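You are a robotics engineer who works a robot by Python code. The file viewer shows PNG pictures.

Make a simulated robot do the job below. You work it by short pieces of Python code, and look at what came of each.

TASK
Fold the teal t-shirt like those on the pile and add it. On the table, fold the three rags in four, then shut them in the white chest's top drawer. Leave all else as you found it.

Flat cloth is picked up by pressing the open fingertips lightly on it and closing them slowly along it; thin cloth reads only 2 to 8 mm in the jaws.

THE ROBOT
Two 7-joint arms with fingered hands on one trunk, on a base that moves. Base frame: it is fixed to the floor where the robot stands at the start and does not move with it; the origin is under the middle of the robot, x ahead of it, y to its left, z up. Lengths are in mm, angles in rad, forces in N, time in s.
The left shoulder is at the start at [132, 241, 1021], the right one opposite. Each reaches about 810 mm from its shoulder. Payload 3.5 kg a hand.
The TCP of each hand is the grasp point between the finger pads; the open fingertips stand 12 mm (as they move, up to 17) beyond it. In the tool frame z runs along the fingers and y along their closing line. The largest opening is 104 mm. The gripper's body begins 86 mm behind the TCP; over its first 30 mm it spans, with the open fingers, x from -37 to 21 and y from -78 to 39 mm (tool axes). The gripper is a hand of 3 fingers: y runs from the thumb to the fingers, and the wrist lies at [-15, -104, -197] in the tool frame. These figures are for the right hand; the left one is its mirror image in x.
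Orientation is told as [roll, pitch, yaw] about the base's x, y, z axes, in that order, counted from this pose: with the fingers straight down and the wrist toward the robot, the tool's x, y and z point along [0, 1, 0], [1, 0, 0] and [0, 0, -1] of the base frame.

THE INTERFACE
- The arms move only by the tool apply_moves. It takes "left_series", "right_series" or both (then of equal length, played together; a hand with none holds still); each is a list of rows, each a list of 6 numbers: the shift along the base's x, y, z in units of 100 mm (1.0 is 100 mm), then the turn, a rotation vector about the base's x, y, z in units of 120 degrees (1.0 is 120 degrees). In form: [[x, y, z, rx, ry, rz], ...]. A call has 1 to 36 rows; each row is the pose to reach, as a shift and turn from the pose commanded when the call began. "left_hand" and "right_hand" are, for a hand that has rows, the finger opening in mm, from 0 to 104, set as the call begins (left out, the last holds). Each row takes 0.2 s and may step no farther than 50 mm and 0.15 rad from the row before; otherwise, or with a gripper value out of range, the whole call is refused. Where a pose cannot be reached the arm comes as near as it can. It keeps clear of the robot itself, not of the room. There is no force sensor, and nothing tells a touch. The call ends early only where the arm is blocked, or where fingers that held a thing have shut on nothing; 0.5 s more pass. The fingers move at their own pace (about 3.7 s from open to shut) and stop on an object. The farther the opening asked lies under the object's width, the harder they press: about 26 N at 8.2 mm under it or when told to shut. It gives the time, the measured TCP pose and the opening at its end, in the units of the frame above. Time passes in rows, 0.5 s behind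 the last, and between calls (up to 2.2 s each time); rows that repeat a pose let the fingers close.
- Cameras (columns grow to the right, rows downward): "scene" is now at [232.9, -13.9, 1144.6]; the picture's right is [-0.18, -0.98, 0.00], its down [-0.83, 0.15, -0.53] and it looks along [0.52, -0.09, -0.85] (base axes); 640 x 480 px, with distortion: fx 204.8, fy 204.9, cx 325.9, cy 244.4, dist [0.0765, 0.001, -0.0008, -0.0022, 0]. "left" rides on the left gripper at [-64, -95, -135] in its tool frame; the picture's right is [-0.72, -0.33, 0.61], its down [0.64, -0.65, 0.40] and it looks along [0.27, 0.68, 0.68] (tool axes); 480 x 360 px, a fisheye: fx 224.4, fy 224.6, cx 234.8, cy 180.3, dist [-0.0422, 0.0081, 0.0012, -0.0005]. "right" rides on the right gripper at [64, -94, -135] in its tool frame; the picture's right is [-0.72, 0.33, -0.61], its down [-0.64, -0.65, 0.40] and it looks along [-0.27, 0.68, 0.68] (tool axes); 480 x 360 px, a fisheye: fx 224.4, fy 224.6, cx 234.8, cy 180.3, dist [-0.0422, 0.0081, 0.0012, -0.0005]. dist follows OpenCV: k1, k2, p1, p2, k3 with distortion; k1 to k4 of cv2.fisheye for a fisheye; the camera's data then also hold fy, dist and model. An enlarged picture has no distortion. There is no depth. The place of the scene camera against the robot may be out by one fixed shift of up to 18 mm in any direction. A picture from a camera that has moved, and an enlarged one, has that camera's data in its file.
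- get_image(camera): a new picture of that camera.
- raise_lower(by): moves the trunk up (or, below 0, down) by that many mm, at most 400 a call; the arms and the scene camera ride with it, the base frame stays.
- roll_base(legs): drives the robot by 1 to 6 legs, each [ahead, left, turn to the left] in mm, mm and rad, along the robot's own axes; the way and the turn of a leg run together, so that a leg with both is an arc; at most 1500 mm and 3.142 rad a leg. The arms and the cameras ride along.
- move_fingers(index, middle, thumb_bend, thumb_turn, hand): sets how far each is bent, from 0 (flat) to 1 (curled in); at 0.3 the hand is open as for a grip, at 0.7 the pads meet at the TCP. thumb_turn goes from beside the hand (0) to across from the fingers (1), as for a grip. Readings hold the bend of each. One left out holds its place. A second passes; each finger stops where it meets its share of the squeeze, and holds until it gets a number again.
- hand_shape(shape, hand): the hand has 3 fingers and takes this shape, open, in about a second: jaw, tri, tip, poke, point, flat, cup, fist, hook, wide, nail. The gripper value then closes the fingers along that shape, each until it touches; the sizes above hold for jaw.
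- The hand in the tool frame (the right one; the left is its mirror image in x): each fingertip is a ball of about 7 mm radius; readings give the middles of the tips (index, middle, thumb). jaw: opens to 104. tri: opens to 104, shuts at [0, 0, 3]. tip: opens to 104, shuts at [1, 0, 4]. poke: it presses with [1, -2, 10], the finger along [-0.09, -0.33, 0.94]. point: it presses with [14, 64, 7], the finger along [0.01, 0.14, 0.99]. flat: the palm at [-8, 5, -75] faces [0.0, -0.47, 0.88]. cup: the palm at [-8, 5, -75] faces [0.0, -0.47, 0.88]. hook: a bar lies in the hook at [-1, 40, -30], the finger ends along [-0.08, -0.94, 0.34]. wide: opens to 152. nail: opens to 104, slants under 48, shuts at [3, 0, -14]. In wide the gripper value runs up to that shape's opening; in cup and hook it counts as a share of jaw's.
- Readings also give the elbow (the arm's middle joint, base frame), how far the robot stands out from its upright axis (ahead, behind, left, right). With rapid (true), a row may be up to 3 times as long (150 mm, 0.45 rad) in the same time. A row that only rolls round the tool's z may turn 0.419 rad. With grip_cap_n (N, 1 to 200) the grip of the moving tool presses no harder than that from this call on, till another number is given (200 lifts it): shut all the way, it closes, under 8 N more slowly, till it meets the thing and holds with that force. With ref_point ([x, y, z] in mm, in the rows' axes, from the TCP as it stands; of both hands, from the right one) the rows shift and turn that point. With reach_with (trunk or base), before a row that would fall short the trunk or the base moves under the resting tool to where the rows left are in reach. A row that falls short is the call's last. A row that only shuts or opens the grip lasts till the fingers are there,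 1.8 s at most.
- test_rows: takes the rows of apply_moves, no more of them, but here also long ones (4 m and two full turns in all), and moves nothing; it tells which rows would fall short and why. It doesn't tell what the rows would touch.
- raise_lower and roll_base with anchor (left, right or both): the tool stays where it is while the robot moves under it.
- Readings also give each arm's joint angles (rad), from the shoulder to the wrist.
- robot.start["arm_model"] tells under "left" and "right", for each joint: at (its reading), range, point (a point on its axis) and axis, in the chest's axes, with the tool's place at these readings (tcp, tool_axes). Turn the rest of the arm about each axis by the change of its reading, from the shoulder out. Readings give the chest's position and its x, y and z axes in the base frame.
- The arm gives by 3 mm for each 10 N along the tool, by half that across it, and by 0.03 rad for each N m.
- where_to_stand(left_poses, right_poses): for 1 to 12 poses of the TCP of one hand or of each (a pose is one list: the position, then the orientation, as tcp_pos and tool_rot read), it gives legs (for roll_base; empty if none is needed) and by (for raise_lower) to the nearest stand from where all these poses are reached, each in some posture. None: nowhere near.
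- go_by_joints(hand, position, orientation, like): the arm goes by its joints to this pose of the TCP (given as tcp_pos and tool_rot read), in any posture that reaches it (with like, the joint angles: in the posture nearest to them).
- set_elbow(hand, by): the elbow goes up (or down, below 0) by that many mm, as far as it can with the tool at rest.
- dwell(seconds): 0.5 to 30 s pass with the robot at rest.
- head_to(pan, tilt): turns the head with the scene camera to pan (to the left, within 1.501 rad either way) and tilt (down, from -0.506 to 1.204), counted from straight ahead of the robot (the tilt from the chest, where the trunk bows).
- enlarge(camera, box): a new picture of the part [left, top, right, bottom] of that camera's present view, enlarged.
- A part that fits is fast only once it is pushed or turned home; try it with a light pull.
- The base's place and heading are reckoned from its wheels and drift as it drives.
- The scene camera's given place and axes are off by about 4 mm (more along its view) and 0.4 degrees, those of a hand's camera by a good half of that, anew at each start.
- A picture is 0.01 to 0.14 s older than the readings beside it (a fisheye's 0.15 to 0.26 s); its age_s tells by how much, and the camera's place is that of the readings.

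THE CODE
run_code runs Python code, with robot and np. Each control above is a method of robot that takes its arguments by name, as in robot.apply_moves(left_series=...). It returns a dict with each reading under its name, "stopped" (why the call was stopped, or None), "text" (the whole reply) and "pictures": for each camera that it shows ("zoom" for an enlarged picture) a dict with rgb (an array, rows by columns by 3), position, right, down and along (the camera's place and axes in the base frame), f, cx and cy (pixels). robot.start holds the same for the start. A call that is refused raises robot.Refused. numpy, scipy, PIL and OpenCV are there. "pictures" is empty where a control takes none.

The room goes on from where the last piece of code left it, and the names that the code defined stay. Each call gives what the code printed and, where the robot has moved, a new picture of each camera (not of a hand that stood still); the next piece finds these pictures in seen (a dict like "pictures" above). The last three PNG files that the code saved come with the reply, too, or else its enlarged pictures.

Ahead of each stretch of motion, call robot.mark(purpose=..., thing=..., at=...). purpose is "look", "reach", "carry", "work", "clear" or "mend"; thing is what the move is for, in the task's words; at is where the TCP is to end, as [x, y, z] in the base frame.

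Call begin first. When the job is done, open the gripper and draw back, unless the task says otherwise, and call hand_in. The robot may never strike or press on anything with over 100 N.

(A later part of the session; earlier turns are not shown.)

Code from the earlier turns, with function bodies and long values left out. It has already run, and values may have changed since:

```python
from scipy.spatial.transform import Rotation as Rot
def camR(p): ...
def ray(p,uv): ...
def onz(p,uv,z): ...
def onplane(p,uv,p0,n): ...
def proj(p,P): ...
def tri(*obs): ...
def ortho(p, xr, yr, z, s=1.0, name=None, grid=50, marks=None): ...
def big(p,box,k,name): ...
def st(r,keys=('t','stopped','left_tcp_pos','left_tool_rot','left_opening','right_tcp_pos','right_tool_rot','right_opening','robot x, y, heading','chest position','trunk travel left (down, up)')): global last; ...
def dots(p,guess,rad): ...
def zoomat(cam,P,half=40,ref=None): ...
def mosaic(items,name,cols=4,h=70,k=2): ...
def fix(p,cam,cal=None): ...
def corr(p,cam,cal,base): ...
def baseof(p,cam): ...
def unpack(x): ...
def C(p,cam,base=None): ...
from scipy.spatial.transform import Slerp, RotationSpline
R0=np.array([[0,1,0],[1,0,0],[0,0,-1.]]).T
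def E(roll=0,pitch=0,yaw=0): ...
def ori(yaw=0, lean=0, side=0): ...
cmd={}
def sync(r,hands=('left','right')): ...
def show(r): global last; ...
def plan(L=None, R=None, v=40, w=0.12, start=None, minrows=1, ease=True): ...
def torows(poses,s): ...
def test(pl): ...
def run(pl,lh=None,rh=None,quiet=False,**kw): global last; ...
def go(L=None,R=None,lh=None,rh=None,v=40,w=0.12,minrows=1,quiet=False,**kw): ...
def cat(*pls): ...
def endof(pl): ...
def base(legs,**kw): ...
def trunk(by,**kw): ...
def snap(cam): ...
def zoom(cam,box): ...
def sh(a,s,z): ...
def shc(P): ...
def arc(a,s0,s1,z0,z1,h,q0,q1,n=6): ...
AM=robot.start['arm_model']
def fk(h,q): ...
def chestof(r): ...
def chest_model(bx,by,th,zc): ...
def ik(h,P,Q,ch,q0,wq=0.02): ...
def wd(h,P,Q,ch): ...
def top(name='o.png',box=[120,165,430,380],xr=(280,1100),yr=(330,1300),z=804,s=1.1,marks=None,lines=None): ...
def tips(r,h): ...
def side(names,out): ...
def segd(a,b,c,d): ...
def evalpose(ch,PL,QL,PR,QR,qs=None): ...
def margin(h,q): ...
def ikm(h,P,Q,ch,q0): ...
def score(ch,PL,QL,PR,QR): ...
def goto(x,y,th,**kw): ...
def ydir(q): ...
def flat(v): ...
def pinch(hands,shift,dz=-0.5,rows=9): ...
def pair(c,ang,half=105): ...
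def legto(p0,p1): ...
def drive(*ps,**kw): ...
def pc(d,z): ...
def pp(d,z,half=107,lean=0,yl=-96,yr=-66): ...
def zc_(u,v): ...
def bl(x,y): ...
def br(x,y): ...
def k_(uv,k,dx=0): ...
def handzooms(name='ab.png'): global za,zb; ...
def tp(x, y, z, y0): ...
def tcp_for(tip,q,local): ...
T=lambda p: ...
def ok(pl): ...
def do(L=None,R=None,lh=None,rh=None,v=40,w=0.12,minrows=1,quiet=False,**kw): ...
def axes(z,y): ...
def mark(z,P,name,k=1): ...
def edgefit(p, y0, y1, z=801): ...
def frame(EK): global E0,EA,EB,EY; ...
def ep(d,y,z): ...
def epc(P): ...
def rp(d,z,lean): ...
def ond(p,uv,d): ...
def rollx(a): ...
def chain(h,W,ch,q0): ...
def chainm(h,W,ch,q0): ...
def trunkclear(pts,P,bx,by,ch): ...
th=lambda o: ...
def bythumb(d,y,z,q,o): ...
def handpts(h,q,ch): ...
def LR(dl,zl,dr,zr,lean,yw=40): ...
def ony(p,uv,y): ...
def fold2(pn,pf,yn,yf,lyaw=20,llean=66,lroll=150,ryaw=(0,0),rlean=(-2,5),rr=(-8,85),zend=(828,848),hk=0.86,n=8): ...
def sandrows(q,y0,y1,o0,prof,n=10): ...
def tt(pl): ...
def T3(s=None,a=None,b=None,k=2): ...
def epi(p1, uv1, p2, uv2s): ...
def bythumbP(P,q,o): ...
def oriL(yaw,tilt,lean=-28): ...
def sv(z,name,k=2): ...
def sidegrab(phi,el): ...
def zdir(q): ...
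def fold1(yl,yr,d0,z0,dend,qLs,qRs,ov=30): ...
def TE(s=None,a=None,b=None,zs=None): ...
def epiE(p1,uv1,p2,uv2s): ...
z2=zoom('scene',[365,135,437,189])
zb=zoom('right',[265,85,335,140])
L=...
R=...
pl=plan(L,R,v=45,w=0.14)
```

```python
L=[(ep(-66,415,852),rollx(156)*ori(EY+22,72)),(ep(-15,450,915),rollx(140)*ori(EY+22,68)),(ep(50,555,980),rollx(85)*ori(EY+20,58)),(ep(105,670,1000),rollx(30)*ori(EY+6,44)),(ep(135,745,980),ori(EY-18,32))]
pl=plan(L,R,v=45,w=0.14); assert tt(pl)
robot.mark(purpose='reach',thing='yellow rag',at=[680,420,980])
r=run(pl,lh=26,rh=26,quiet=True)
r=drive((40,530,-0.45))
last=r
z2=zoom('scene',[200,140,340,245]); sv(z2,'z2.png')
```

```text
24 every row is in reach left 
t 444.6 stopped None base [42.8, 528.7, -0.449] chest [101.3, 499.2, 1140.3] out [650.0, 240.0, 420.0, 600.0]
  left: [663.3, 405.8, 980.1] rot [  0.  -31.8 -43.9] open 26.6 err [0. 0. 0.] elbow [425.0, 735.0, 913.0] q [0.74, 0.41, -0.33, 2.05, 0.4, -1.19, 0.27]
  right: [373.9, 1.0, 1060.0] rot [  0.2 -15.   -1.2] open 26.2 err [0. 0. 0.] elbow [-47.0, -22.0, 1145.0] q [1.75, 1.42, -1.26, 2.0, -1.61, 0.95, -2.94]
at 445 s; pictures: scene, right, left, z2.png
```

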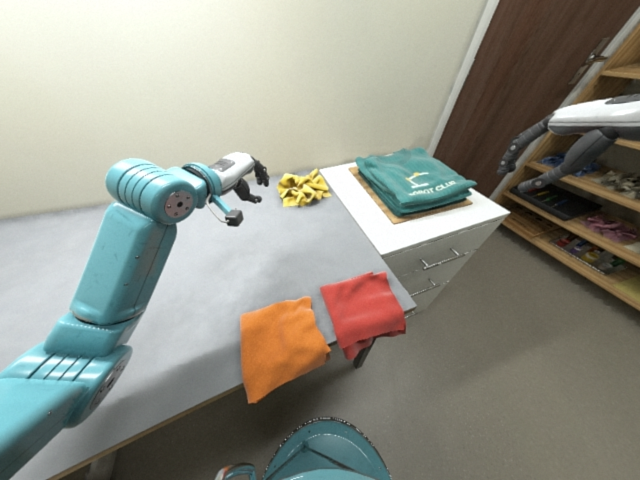

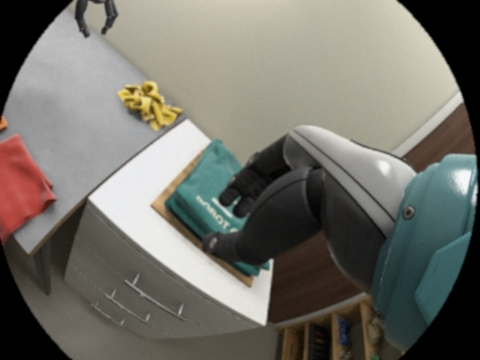

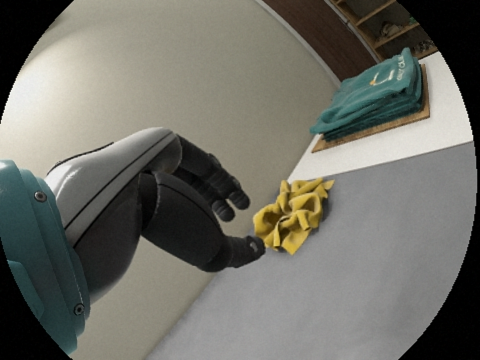

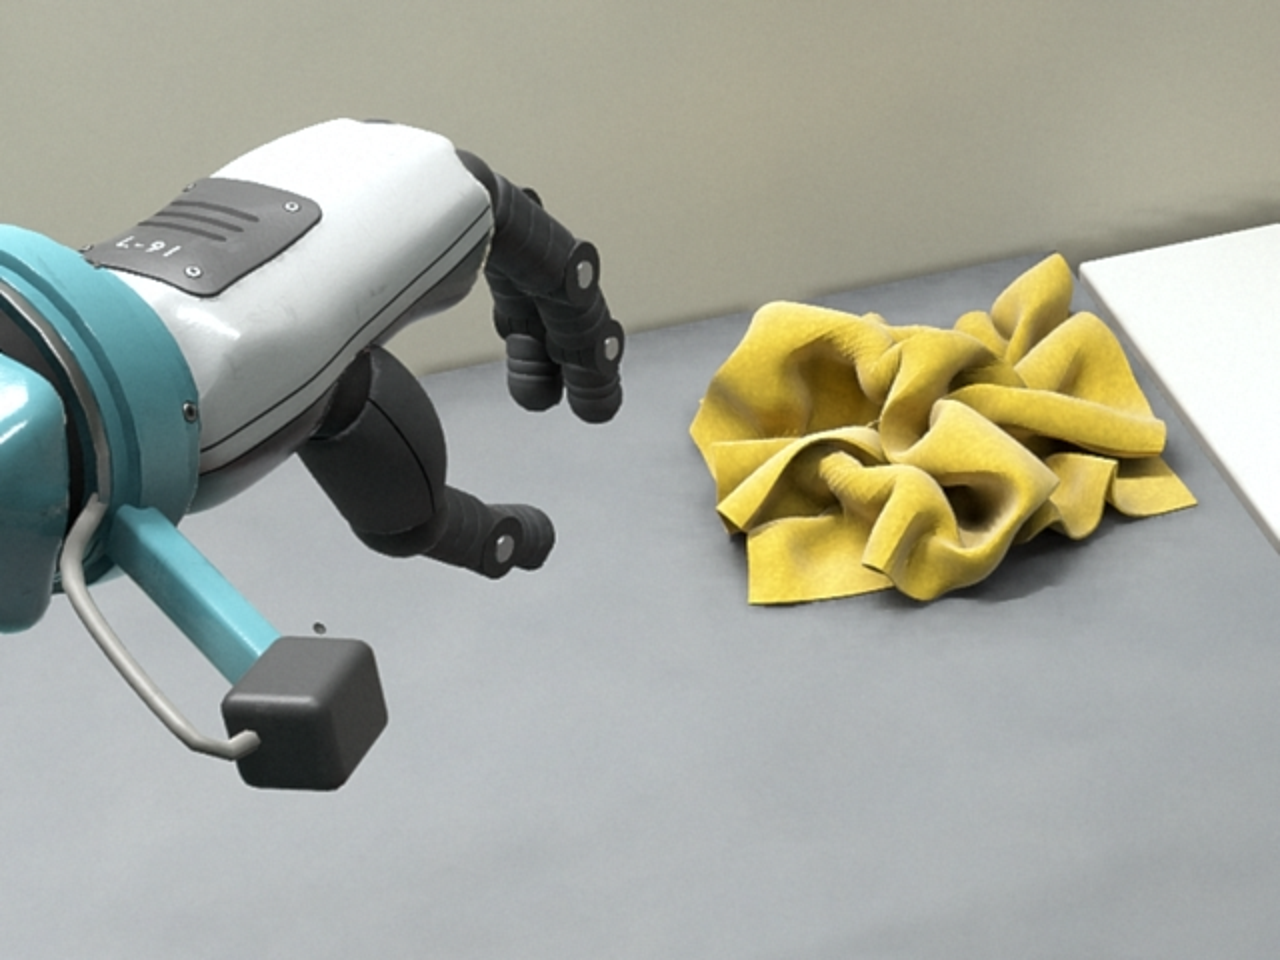

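```python
z2=zoom('scene',[265,160,345,220]); sv(z2,'z2.png')
za=zoom('left',[245,170,340,265]); sv(za,'za.png')
zb=zoom('right',[110,68,190,148]); sv(zb,'zb.png')
```

```text
at 445 s; pictures: z2.png, za.png, zb.png
```

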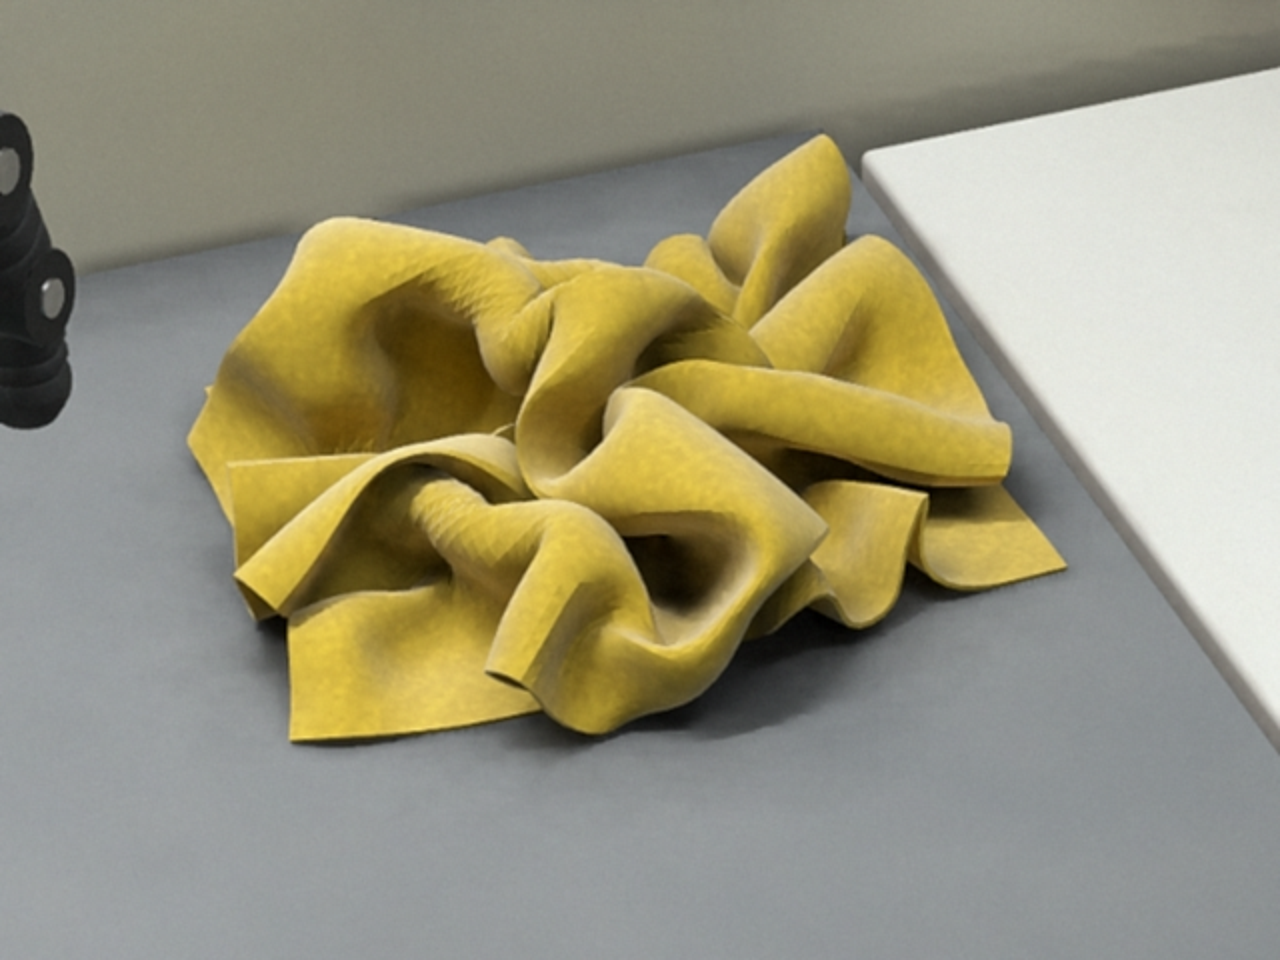

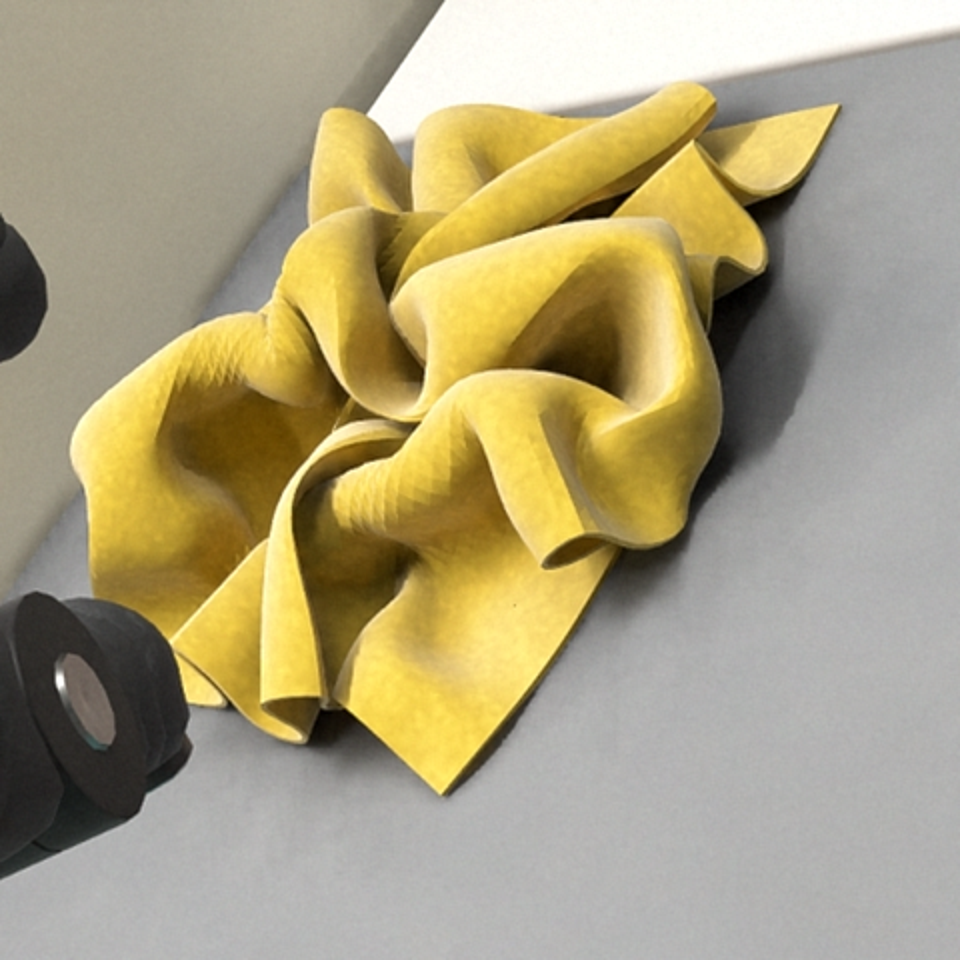

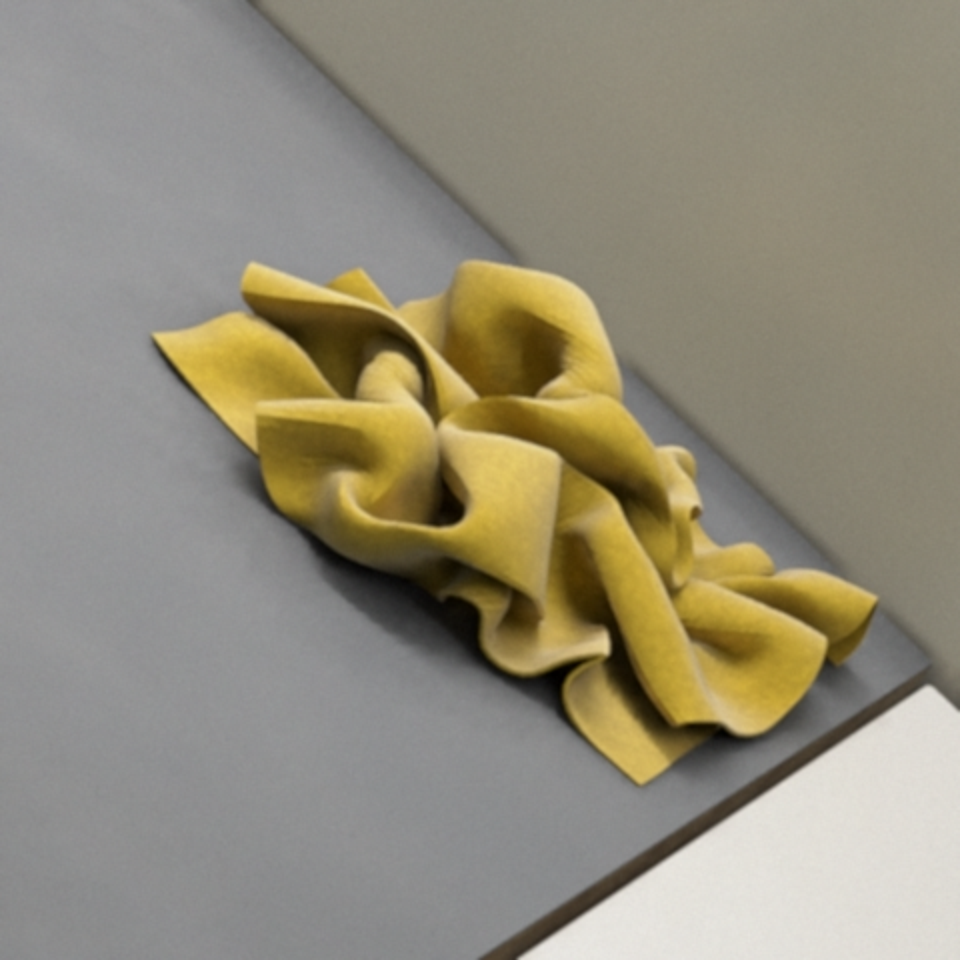

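```python
print('A'); A=T3(s=(290,741),a=(444,795),b=(152,335)); T3(a=(444,795),b=(152,335))
print('B'); B=T3(s=(1067,568),a=(841,104),b=(642,785)); T3(a=(841,104),b=(642,785))
print('ridge1'); T3(s=(289,622),a=(340,703),b=(236,313))
print('ridge2'); T3(s=(235,574),a=(262,702),b=(251,263))
print('peak3'); T3(s=(227,464),a=(172,642),b=(361,268))
print('tube'); T3(s=(486,670),a=(541,565),b=(257,405))
for u in [(152,335),(175,332),(200,323),(220,315)]: epi(zb,u,za,[(444,795),(390,752),(340,703)])
for u in [(180,367),(210,402),(250,447)]: epi(zb,u,za,[(444,795),(500,722),(560,645),(618,550)])
```

```text
A
[813.2 331.6 800. ] [1.6 1.1 0.5]
[812.1 331.  800.1] [0.1 0.1]
B
[795.1 144.9 800.7] [1.7 1.1 0.7]
[794.3 144.2 800.8] [0.2 0.2]
ridge1
[834.7 322.9 814.2] [2.1 0.6 2.1]
ridge2
[845.3 330.5 823.7] [1.5 0.8 1. ]
peak3
[884.8 319.4 826.1] [1.5 1.2 0.3]
tube
[794.4 290.2 818.2] [1.6 0.6 1.2]
(152, 335) [812.2 331.  800.2] [0. 0.]
(175, 332) [818.6 328.8 802.2] [0. 0.]
(200, 323) [824.9 326.7 806.6] [0. 0.]
(220, 315) [829.2 324.8 810.8] [0. 0.]
(180, 367) [766.4 300.  827.7] [0. 0.]
(210, 402) [810.  308.4 796.6] [0. 0.]
(250, 447) [814.6 295.1 790.4] [0. 0.]
at 445 s; pictures: none, as the robot has not moved
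```

```python
print('valley'); T3(s=(281,612),a=(323,708)); T3(s=(258,620),a=(300,742))
qY=ori(-88,33)
ch=chest_model(75,520,-0.85,1140)
print(wd('left',tcp_for([824,318,808],qY,th(24)),qY,ch))
q,m,pts=ikm('left',tcp_for([824,318,808],qY,th(24)),qY,ch,last['left_joint angles']); print(q.round(2),m,pts.round())
robot.mark(purpose='reach',thing='yellow rag',at=[836,345,830])
r=drive((75,520,-0.85),anchor='left'); last=r
```

```text
valley
[840.  323.8 814.8] [1. 1.]
[854.9 326.5 804.5] [0.3 0.3]
571.4883376047984
[ 1.   0.6 -0.1  0.6  1.7 -1.1 -1.5] 0.5592859643465107 [[ 262.  570. 1136.]
 [ 313.  614. 1136.]
 [ 387.  611. 1084.]
 [ 572.  586.  983.]
 [ 657.  567.  949.]
 [ 833.  498.  930.]
 [ 835.  447.  911.]]
t 448.4 stopped None base [74.0, 517.2, -0.849] chest [117.5, 469.2, 1140.4] out [580.0, 240.0, 510.0, 600.0]
  left: [663.4, 407.2, 980.4] rot [  0.  -32.1 -43.7] open 26.6 err [0. 0. 0.] elbow [456.0, 744.0, 905.0] q [0.06, 0.66, 0.41, 2.51, 0.52, -1.25, 0.39]
  right: [175.7, -95.7, 1060.4] rot [  0.2 -15.  -24. ] open 26.2 err [0. 0. 0.] elbow [-221.0, 46.0, 1145.0] q [1.75, 1.42, -1.26, 2.0, -1.61, 0.95, -2.94]
at 448 s; pictures: scene, right
```

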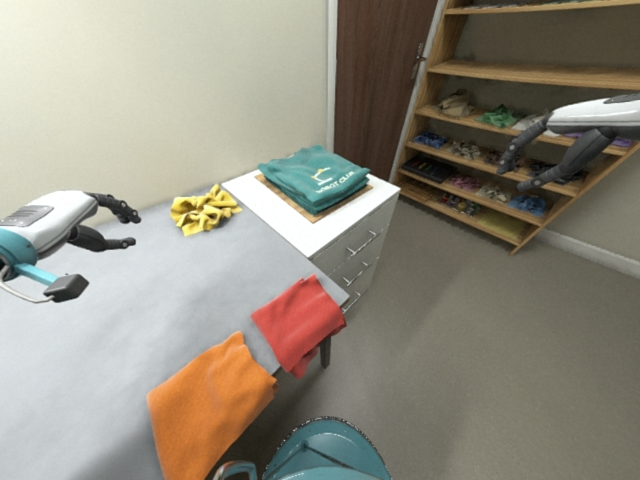

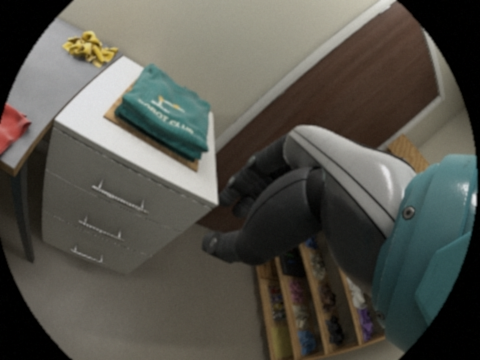

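```python
qY=ori(-80,33)
L=[bythumbP([770,395,890],ori(-68,33),24),bythumbP([830,352,816],qY,24)]
pl=plan(L,v=38)
pl2=plan(L+[bythumbP([838,314,806],qY,24)],v=38); tt(pl2)
print(wd('left',*bythumbP([838,314,806],qY,24),chestof(last)))
r=run(pl,lh=22)
za=zoom('left',[215,200,315,300]); sv(za,'za.png')
z2=zoom('scene',[150,180,240,248]); sv(z2,'z2.png')
print(tips(r,'left'))
```

```text
8 every row is in reach left 
564.8955278954016
t 451.0 stopped None base [74.0, 517.2, -0.849] chest [117.6, 469.2, 1140.2] out [680.0, 240.0, 620.0, 600.0]
  left: [833.2, 337.7, 829.3] rot [ -0.1 -33.  -80.2] open 21.1 err [ 0.6  0.6 -0.1] elbow [555.0, 633.0, 958.0] q [0.75, 0.71, 0.0, 0.89, 1.73, -1.02, -1.33]
  right: [175.8, -95.7, 1060.4] rot [  0.2 -15.  -24. ] open 26.2 err [0.1 0.  0. ] elbow [-221.0, 46.0, 1145.0] q [1.75, 1.42, -1.26, 2.0, -1.6, 0.95, -2.94]
[[829.8 319.  836.4]
 [847.2 321.8 835.9]
 [830.1 352.7 816.6]]
at 451 s; pictures: scene, left, za.png, z2.png
```

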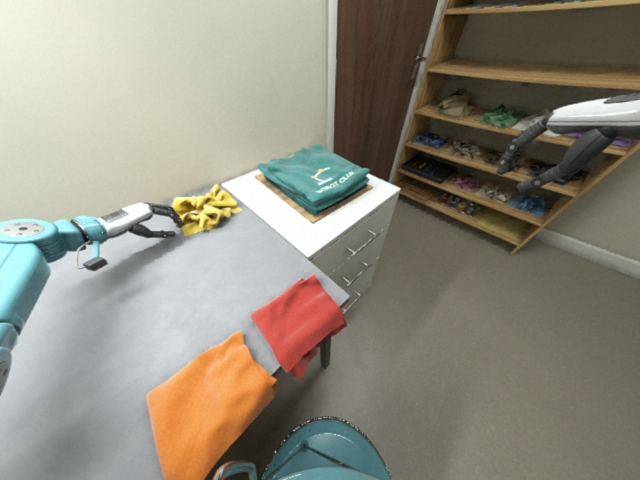

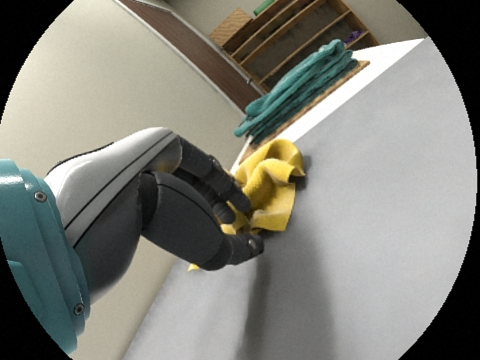

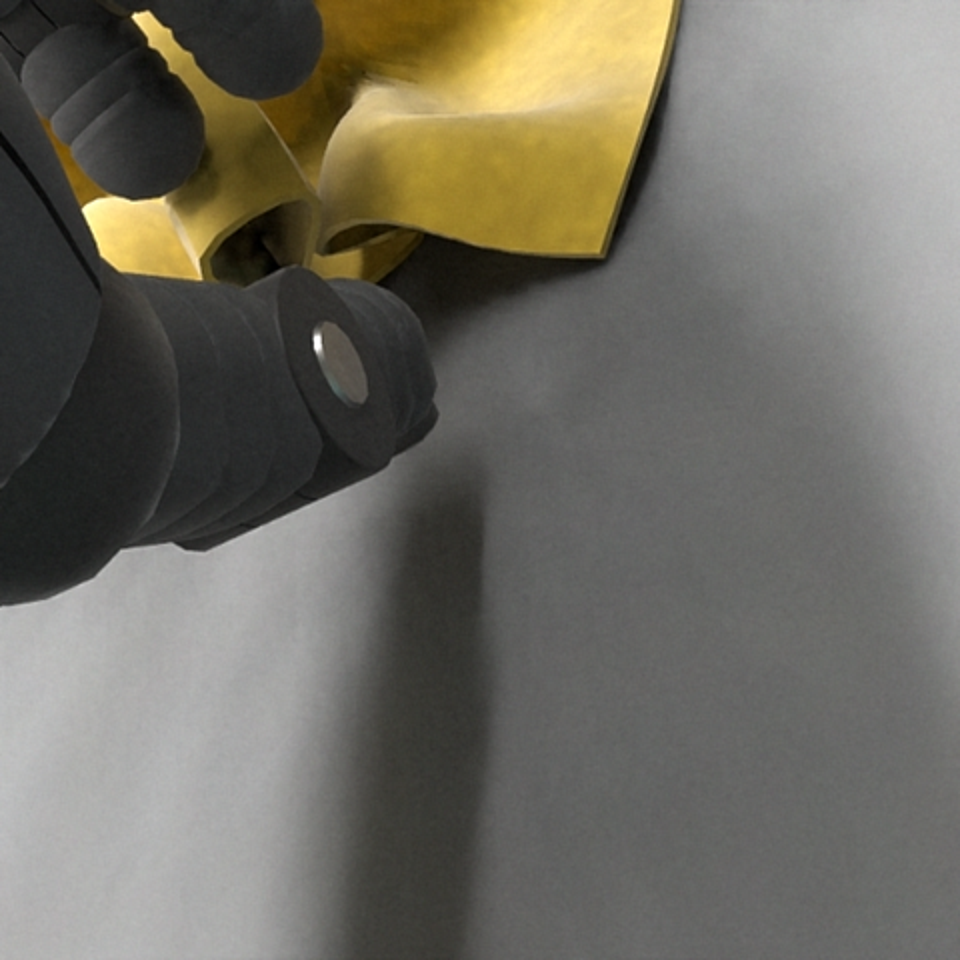

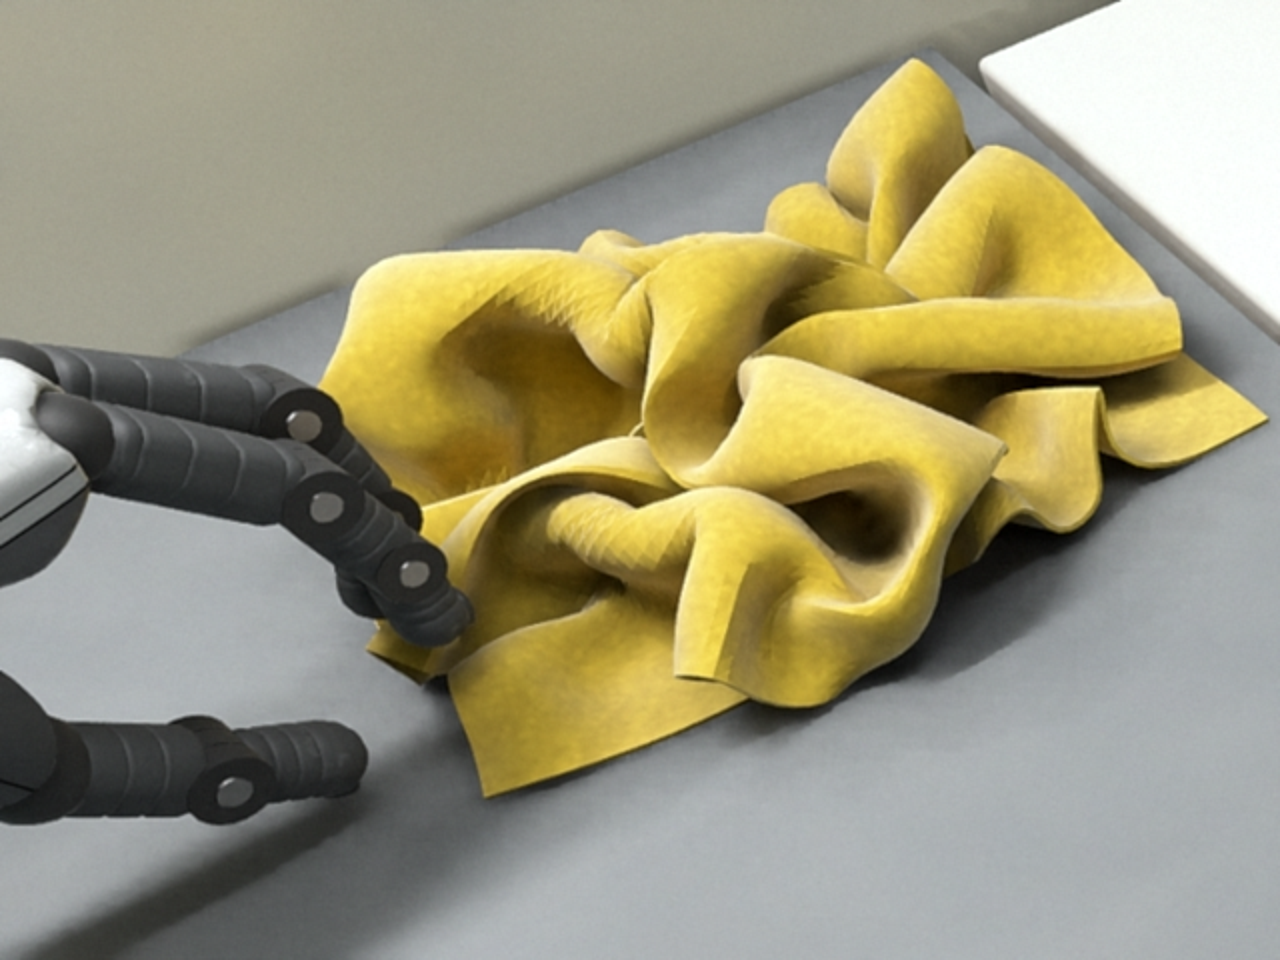

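```python
za=zoom('left',[228,195,293,260]); sv(za,'za.png')
print(za['position'],za['right'],za['down'],za['along'])
im=ortho(za,(780,900),(270,370),800,6,'o.png',grid=20)
```

```text
[745.5 476.6 890.9] [-0.7 -0.2 -0.7] [ 0.6  0.4 -0.7] [ 0.4 -0.9 -0.2]
at 451 s; pictures: za.png, o.png
```

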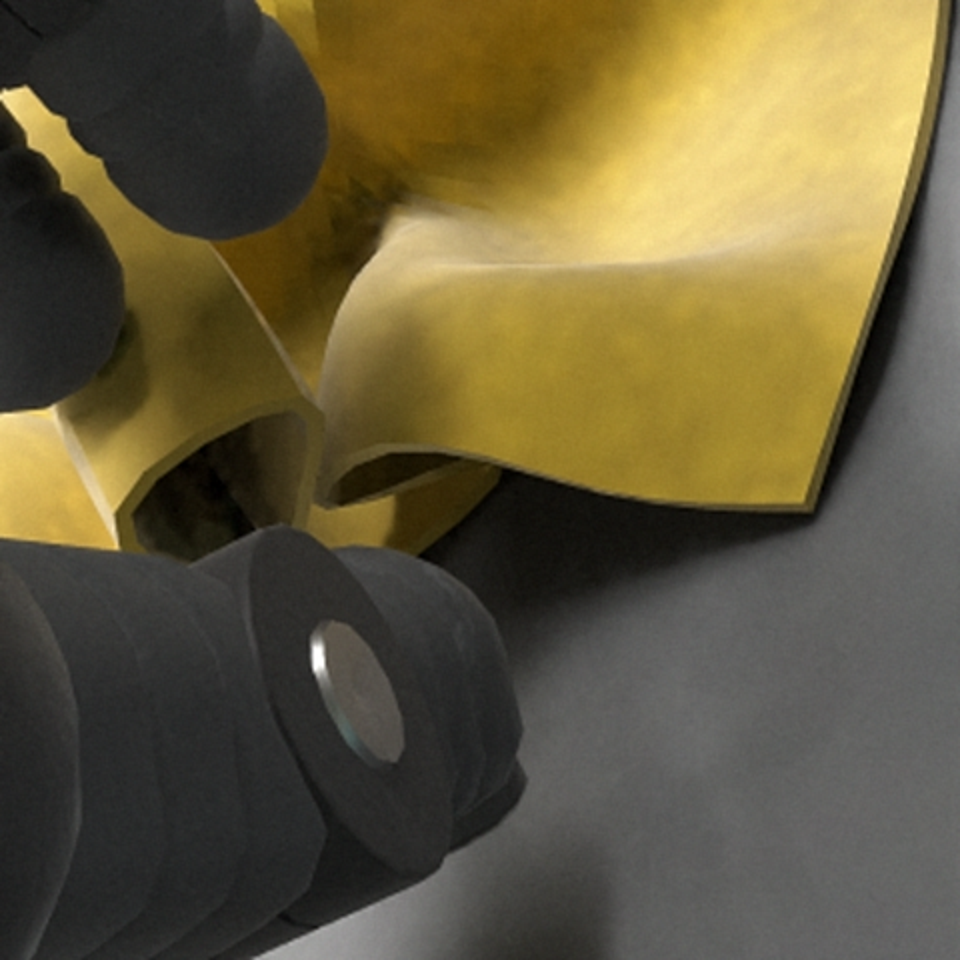

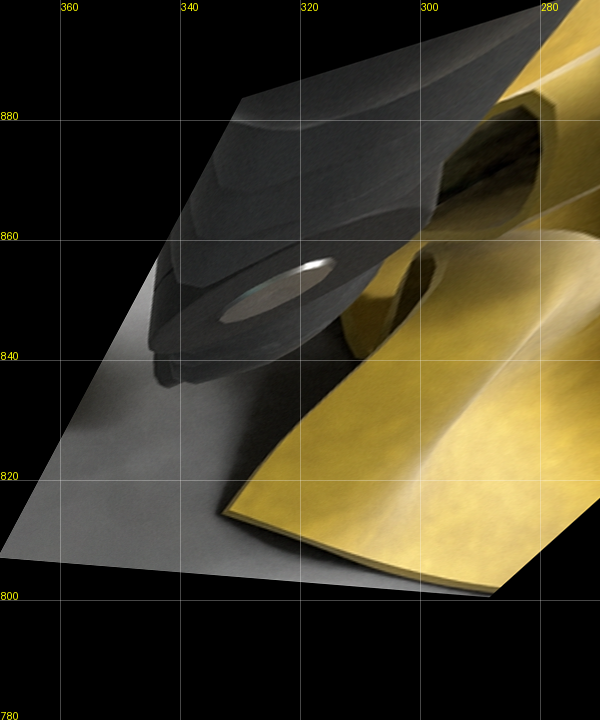

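```python
print('knuckle cap'); T3(s=(235,793),a=(357,690))
print('corner'); T3(s=(486,797),a=(813,508))
print('slope edge')
for u in [(700,503),(600,488),(500,462),(420,446),(370,452),(335,480)]: epi(za,u,z2,[(486,797),(466,735),(447,680),(455,664)])
zw=zoom('left',[225,130,325,230]); sv(zw,'zw.png')
print(tips(last,'left'))
```

```text
knuckle cap
[819.6 370.3 828.1] [0.6 0.6]
corner
[814.2 334.1 801.6] [0.9 0.9]
slope edge
(700, 503) [819.6 332.3 803.7] [0. 0.]
(600, 488) [824.6 330.3 806.7] [0. 0.]
(500, 462) [829.4 328.2 810.6] [0. 0.]
(420, 446) [833.4 326.5 813.5] [0. 0.]
(370, 452) [836.9 325.4 814.4] [0. 0.]
(335, 480) [840.6 324.7 813.8] [0. 0.]
[[829.8 319.  836.4]
 [847.2 321.8 835.9]
 [830.1 352.7 816.6]]
at 451 s; pictures: zw.png
```

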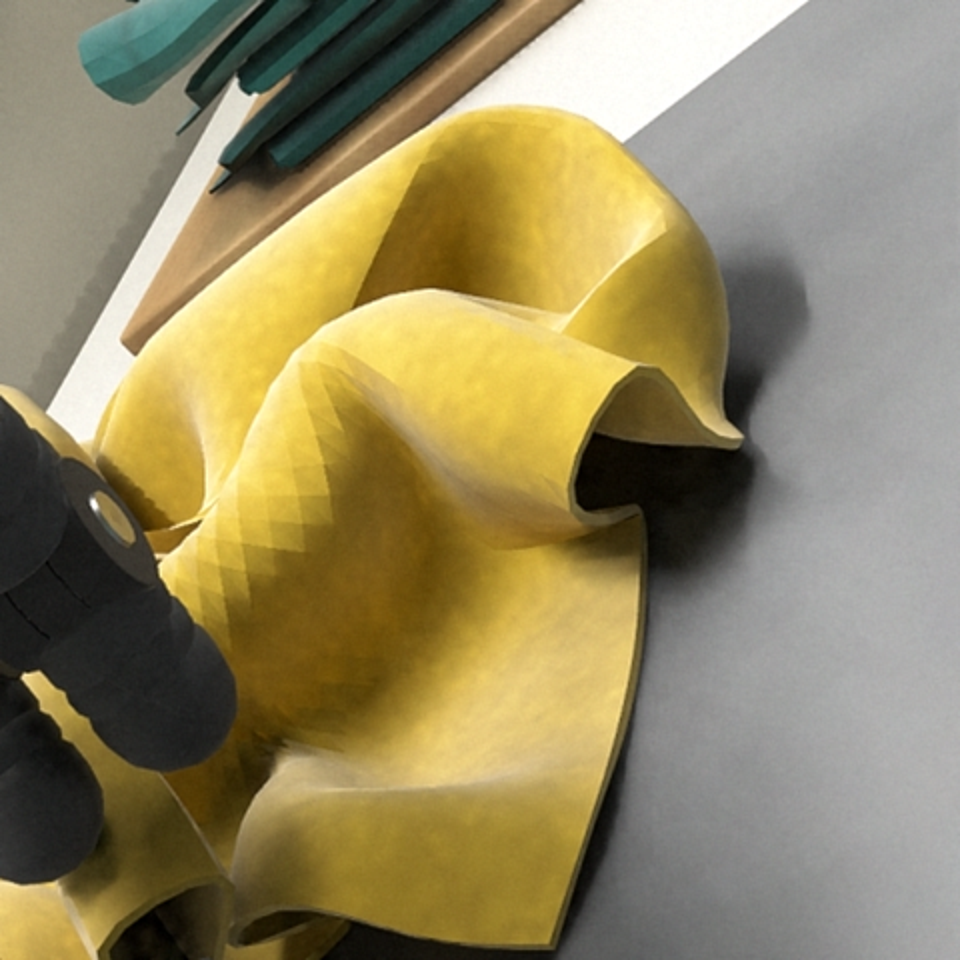

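```python
roty=lambda a:Rot.from_euler('y',a,degrees=True)
qY=roty(-15)*ori(-92,38)
print(qY.as_matrix()@R0)
L=[bythumbP([834,347,812],Slerp([0,1],Rot.concatenate([cmd['left'][1],qY]))(0.6),22),bythumbP([836.5,340,807.6],qY,22),bythumbP([836.5,330,807.2],qY,22),bythumbP([836,320,807.2],qY,22)]
pl=plan(L,v=8,w=0.11); assert tt(pl)
r=run(pl)
za=zoom('left',[220,190,300,270]); sv(za,'za.png')
z2=zoom('scene',[150,180,240,248]); sv(z2,'z2.png')
print(tips(r,'left'))
```

```text
[[ 1.  -0.2  0.2]
 [-0.  -0.8 -0.6]
 [ 0.3  0.6 -0.8]]
6 every row is in reach left 
t 452.6 stopped None base [74.0, 517.2, -0.849] chest [117.1, 469.6, 1140.3] out [690.0, 240.0, 620.0, 600.0]
  left: [832.4, 309.0, 822.7] rot [  18.6  -36.  -103.5] open 22.4 err [0.5 2.1 2. ] elbow [569.0, 585.0, 981.0] q [0.96, 0.62, 0.01, 0.54, 1.77, -1.2, -1.89]
  right: [175.4, -95.3, 1060.6] rot [  0.2 -15.1 -24. ] open 26.2 err [-0.3  0.4  0.2] elbow [-221.0, 45.0, 1145.0] q [1.75, 1.42, -1.26, 2.0, -1.61, 0.95, -2.94]
[[823.3 292.1 829.2]
 [840.4 291.2 833.3]
 [837.2 320.6 810.7]]
at 453 s; pictures: scene, left, za.png, z2.png
```

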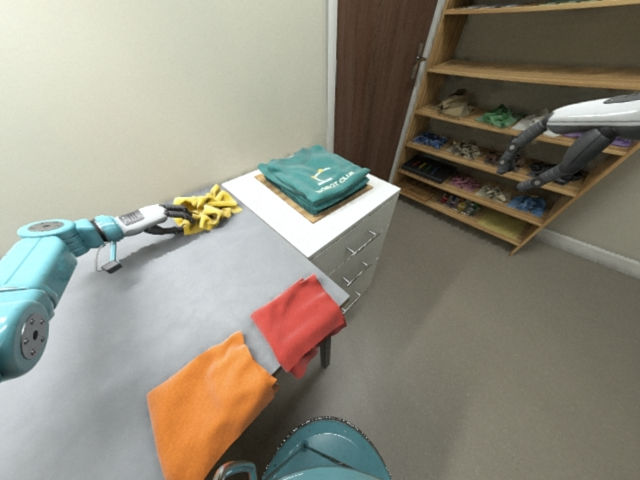

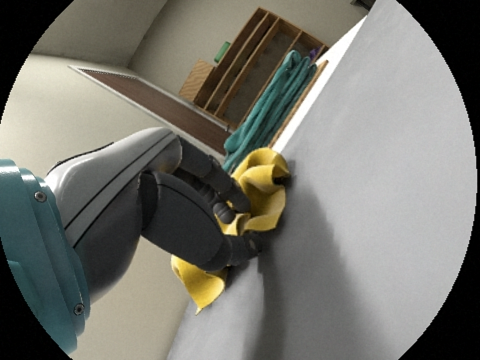

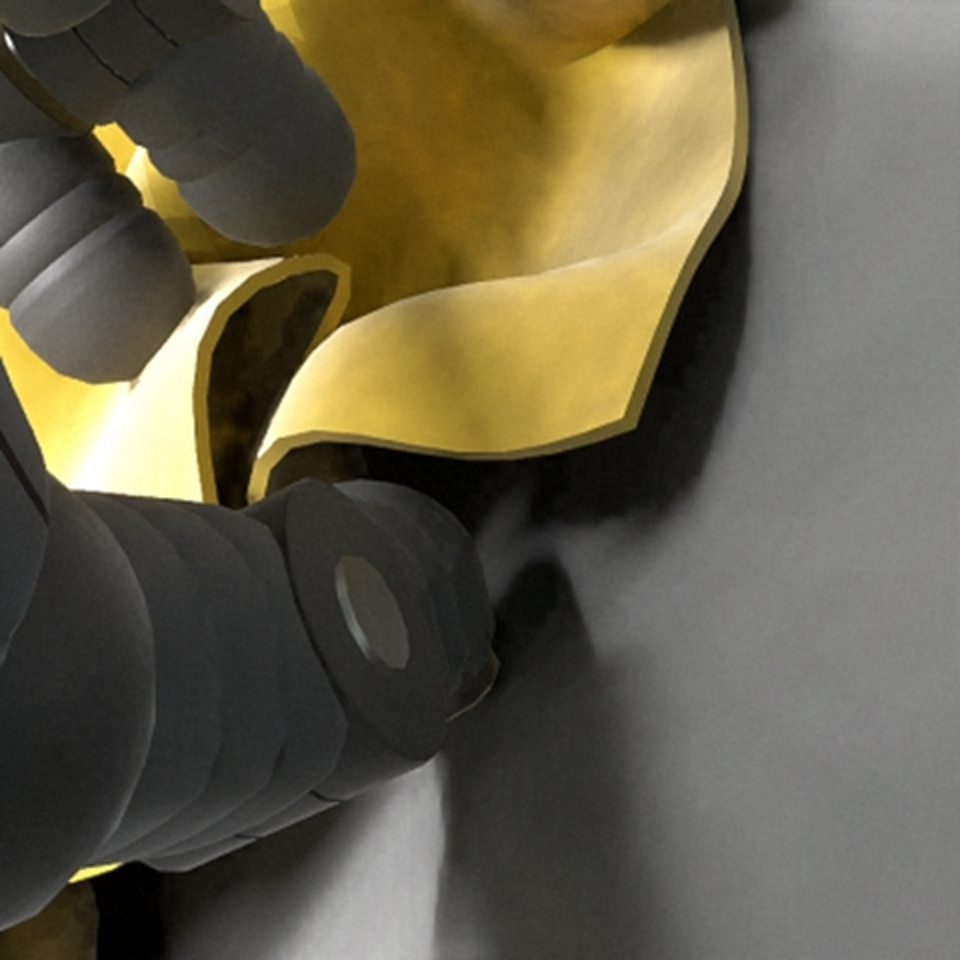

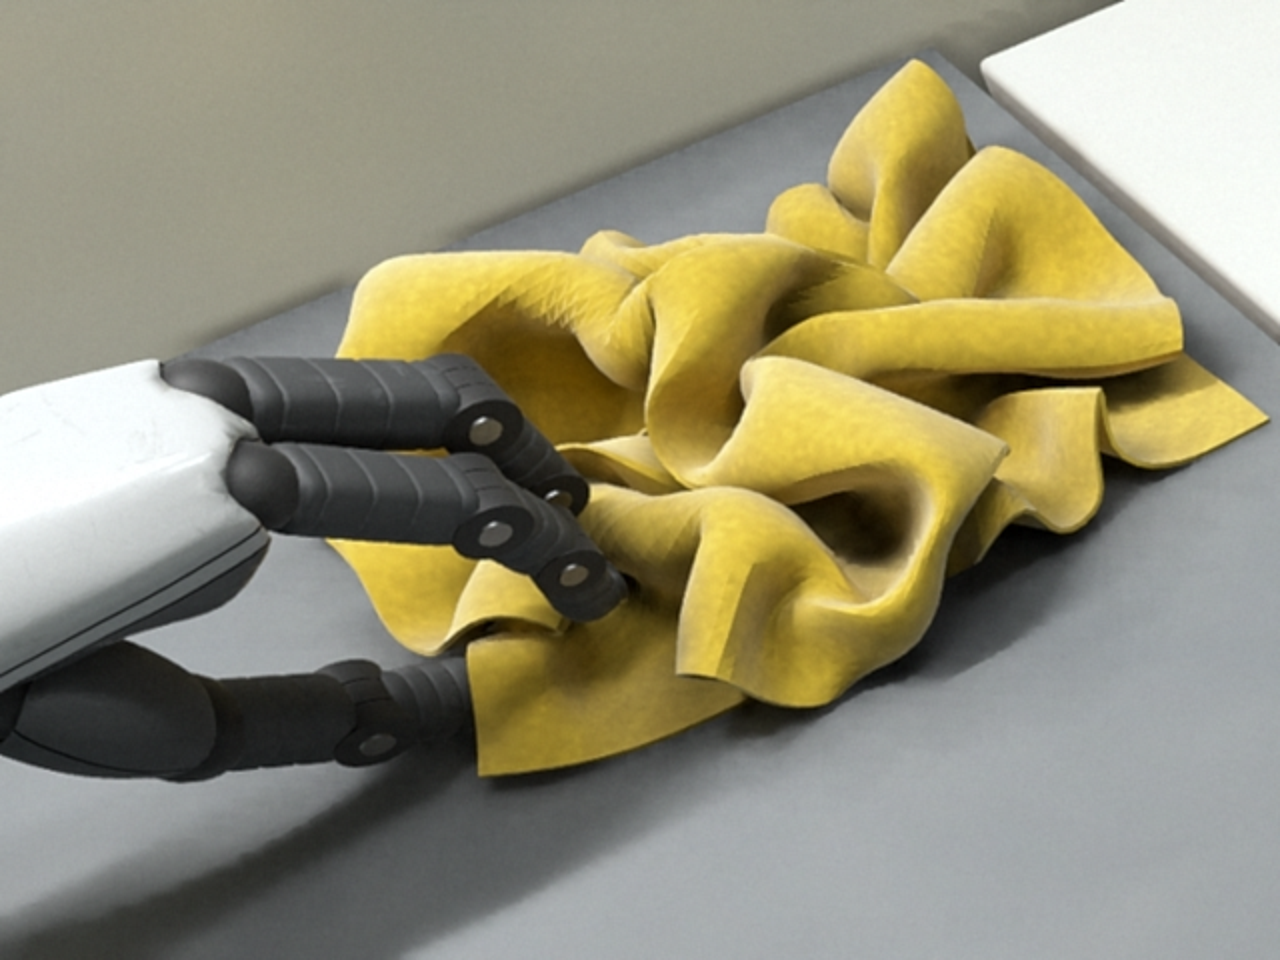

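```python
print('corner'); T3(s=(478,775),a=(632,423))
for u in [(560,445),(480,455),(400,445),(320,432),(265,455)]: epi(za,u,z2,[(478,775),(474,715),(468,660),(470,640)])
print('front edge')
for u in [(660,340),(700,245),(738,170)]: epi(za,u,z2,[(478,775),(550,768),(620,750),(700,720),(750,700)])
```

```text
corner
[813.6 333.  808.2] [0.8 0.8]
(560, 445) [817.5 331.2 809.7] [0. 0.]
(480, 455) [822.  328.1 812.4] [0. 0.]
(400, 445) [825.5 325.2 816. ] [0. 0.]
(320, 432) [829.  322.1 820.1] [0. 0.]
(265, 455) [833.5 319.8 821.6] [0. 0.]
front edge
(660, 340) [810.5 324.5 806.3] [0. 0.]
(700, 245) [806.8 313.6 804.4] [0. 0.]
(738, 170) [809.2 279.6 794.8] [0.4 0.4]
at 453 s; pictures: none, as the robot has not moved
```

```python
L=[bythumbP(p,qY,o) for p,o in [((835,319,809.3),27.5),((832,317,809.3),33),((828,316,809.3),34),((824,315,809.5),34),((822,315,810),34)]]
pl={'left':L}; assert tt(pl)
r=run(pl,lh=34)
za=zoom('left',[215,175,315,275]); sv(za,'za.png')
z2=zoom('scene',[150,180,240,248]); sv(z2,'z2.png')
print(tips(r,'left'))
```

```text
5 every row is in reach left 
t 454.1 stopped None base [74.0, 517.2, -0.849] chest [117.5, 469.2, 1140.2] out [690.0, 240.0, 600.0, 600.0]
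  left: [817.3, 298.1, 826.9] rot [  18.4  -36.  -103.3] open 31.7 err [ 0.5  0.9 -0.1] elbow [556.0, 598.0, 960.0] q [0.85, 0.61, 0.02, 0.75, 1.76, -1.14, -1.77]
  right: [175.7, -95.6, 1060.5] rot [  0.2 -15.  -24. ] open 26.2 err [0.  0.1 0.1] elbow [-221.0, 46.0, 1145.0] q [1.75, 1.42, -1.26, 2.0, -1.6, 0.95, -2.94]
[[808.1 282.1 833.3]
 [825.1 279.8 840.1]
 [819.8 311.7 815.6]]
at 454 s; pictures: scene, left, za.png, z2.png
```

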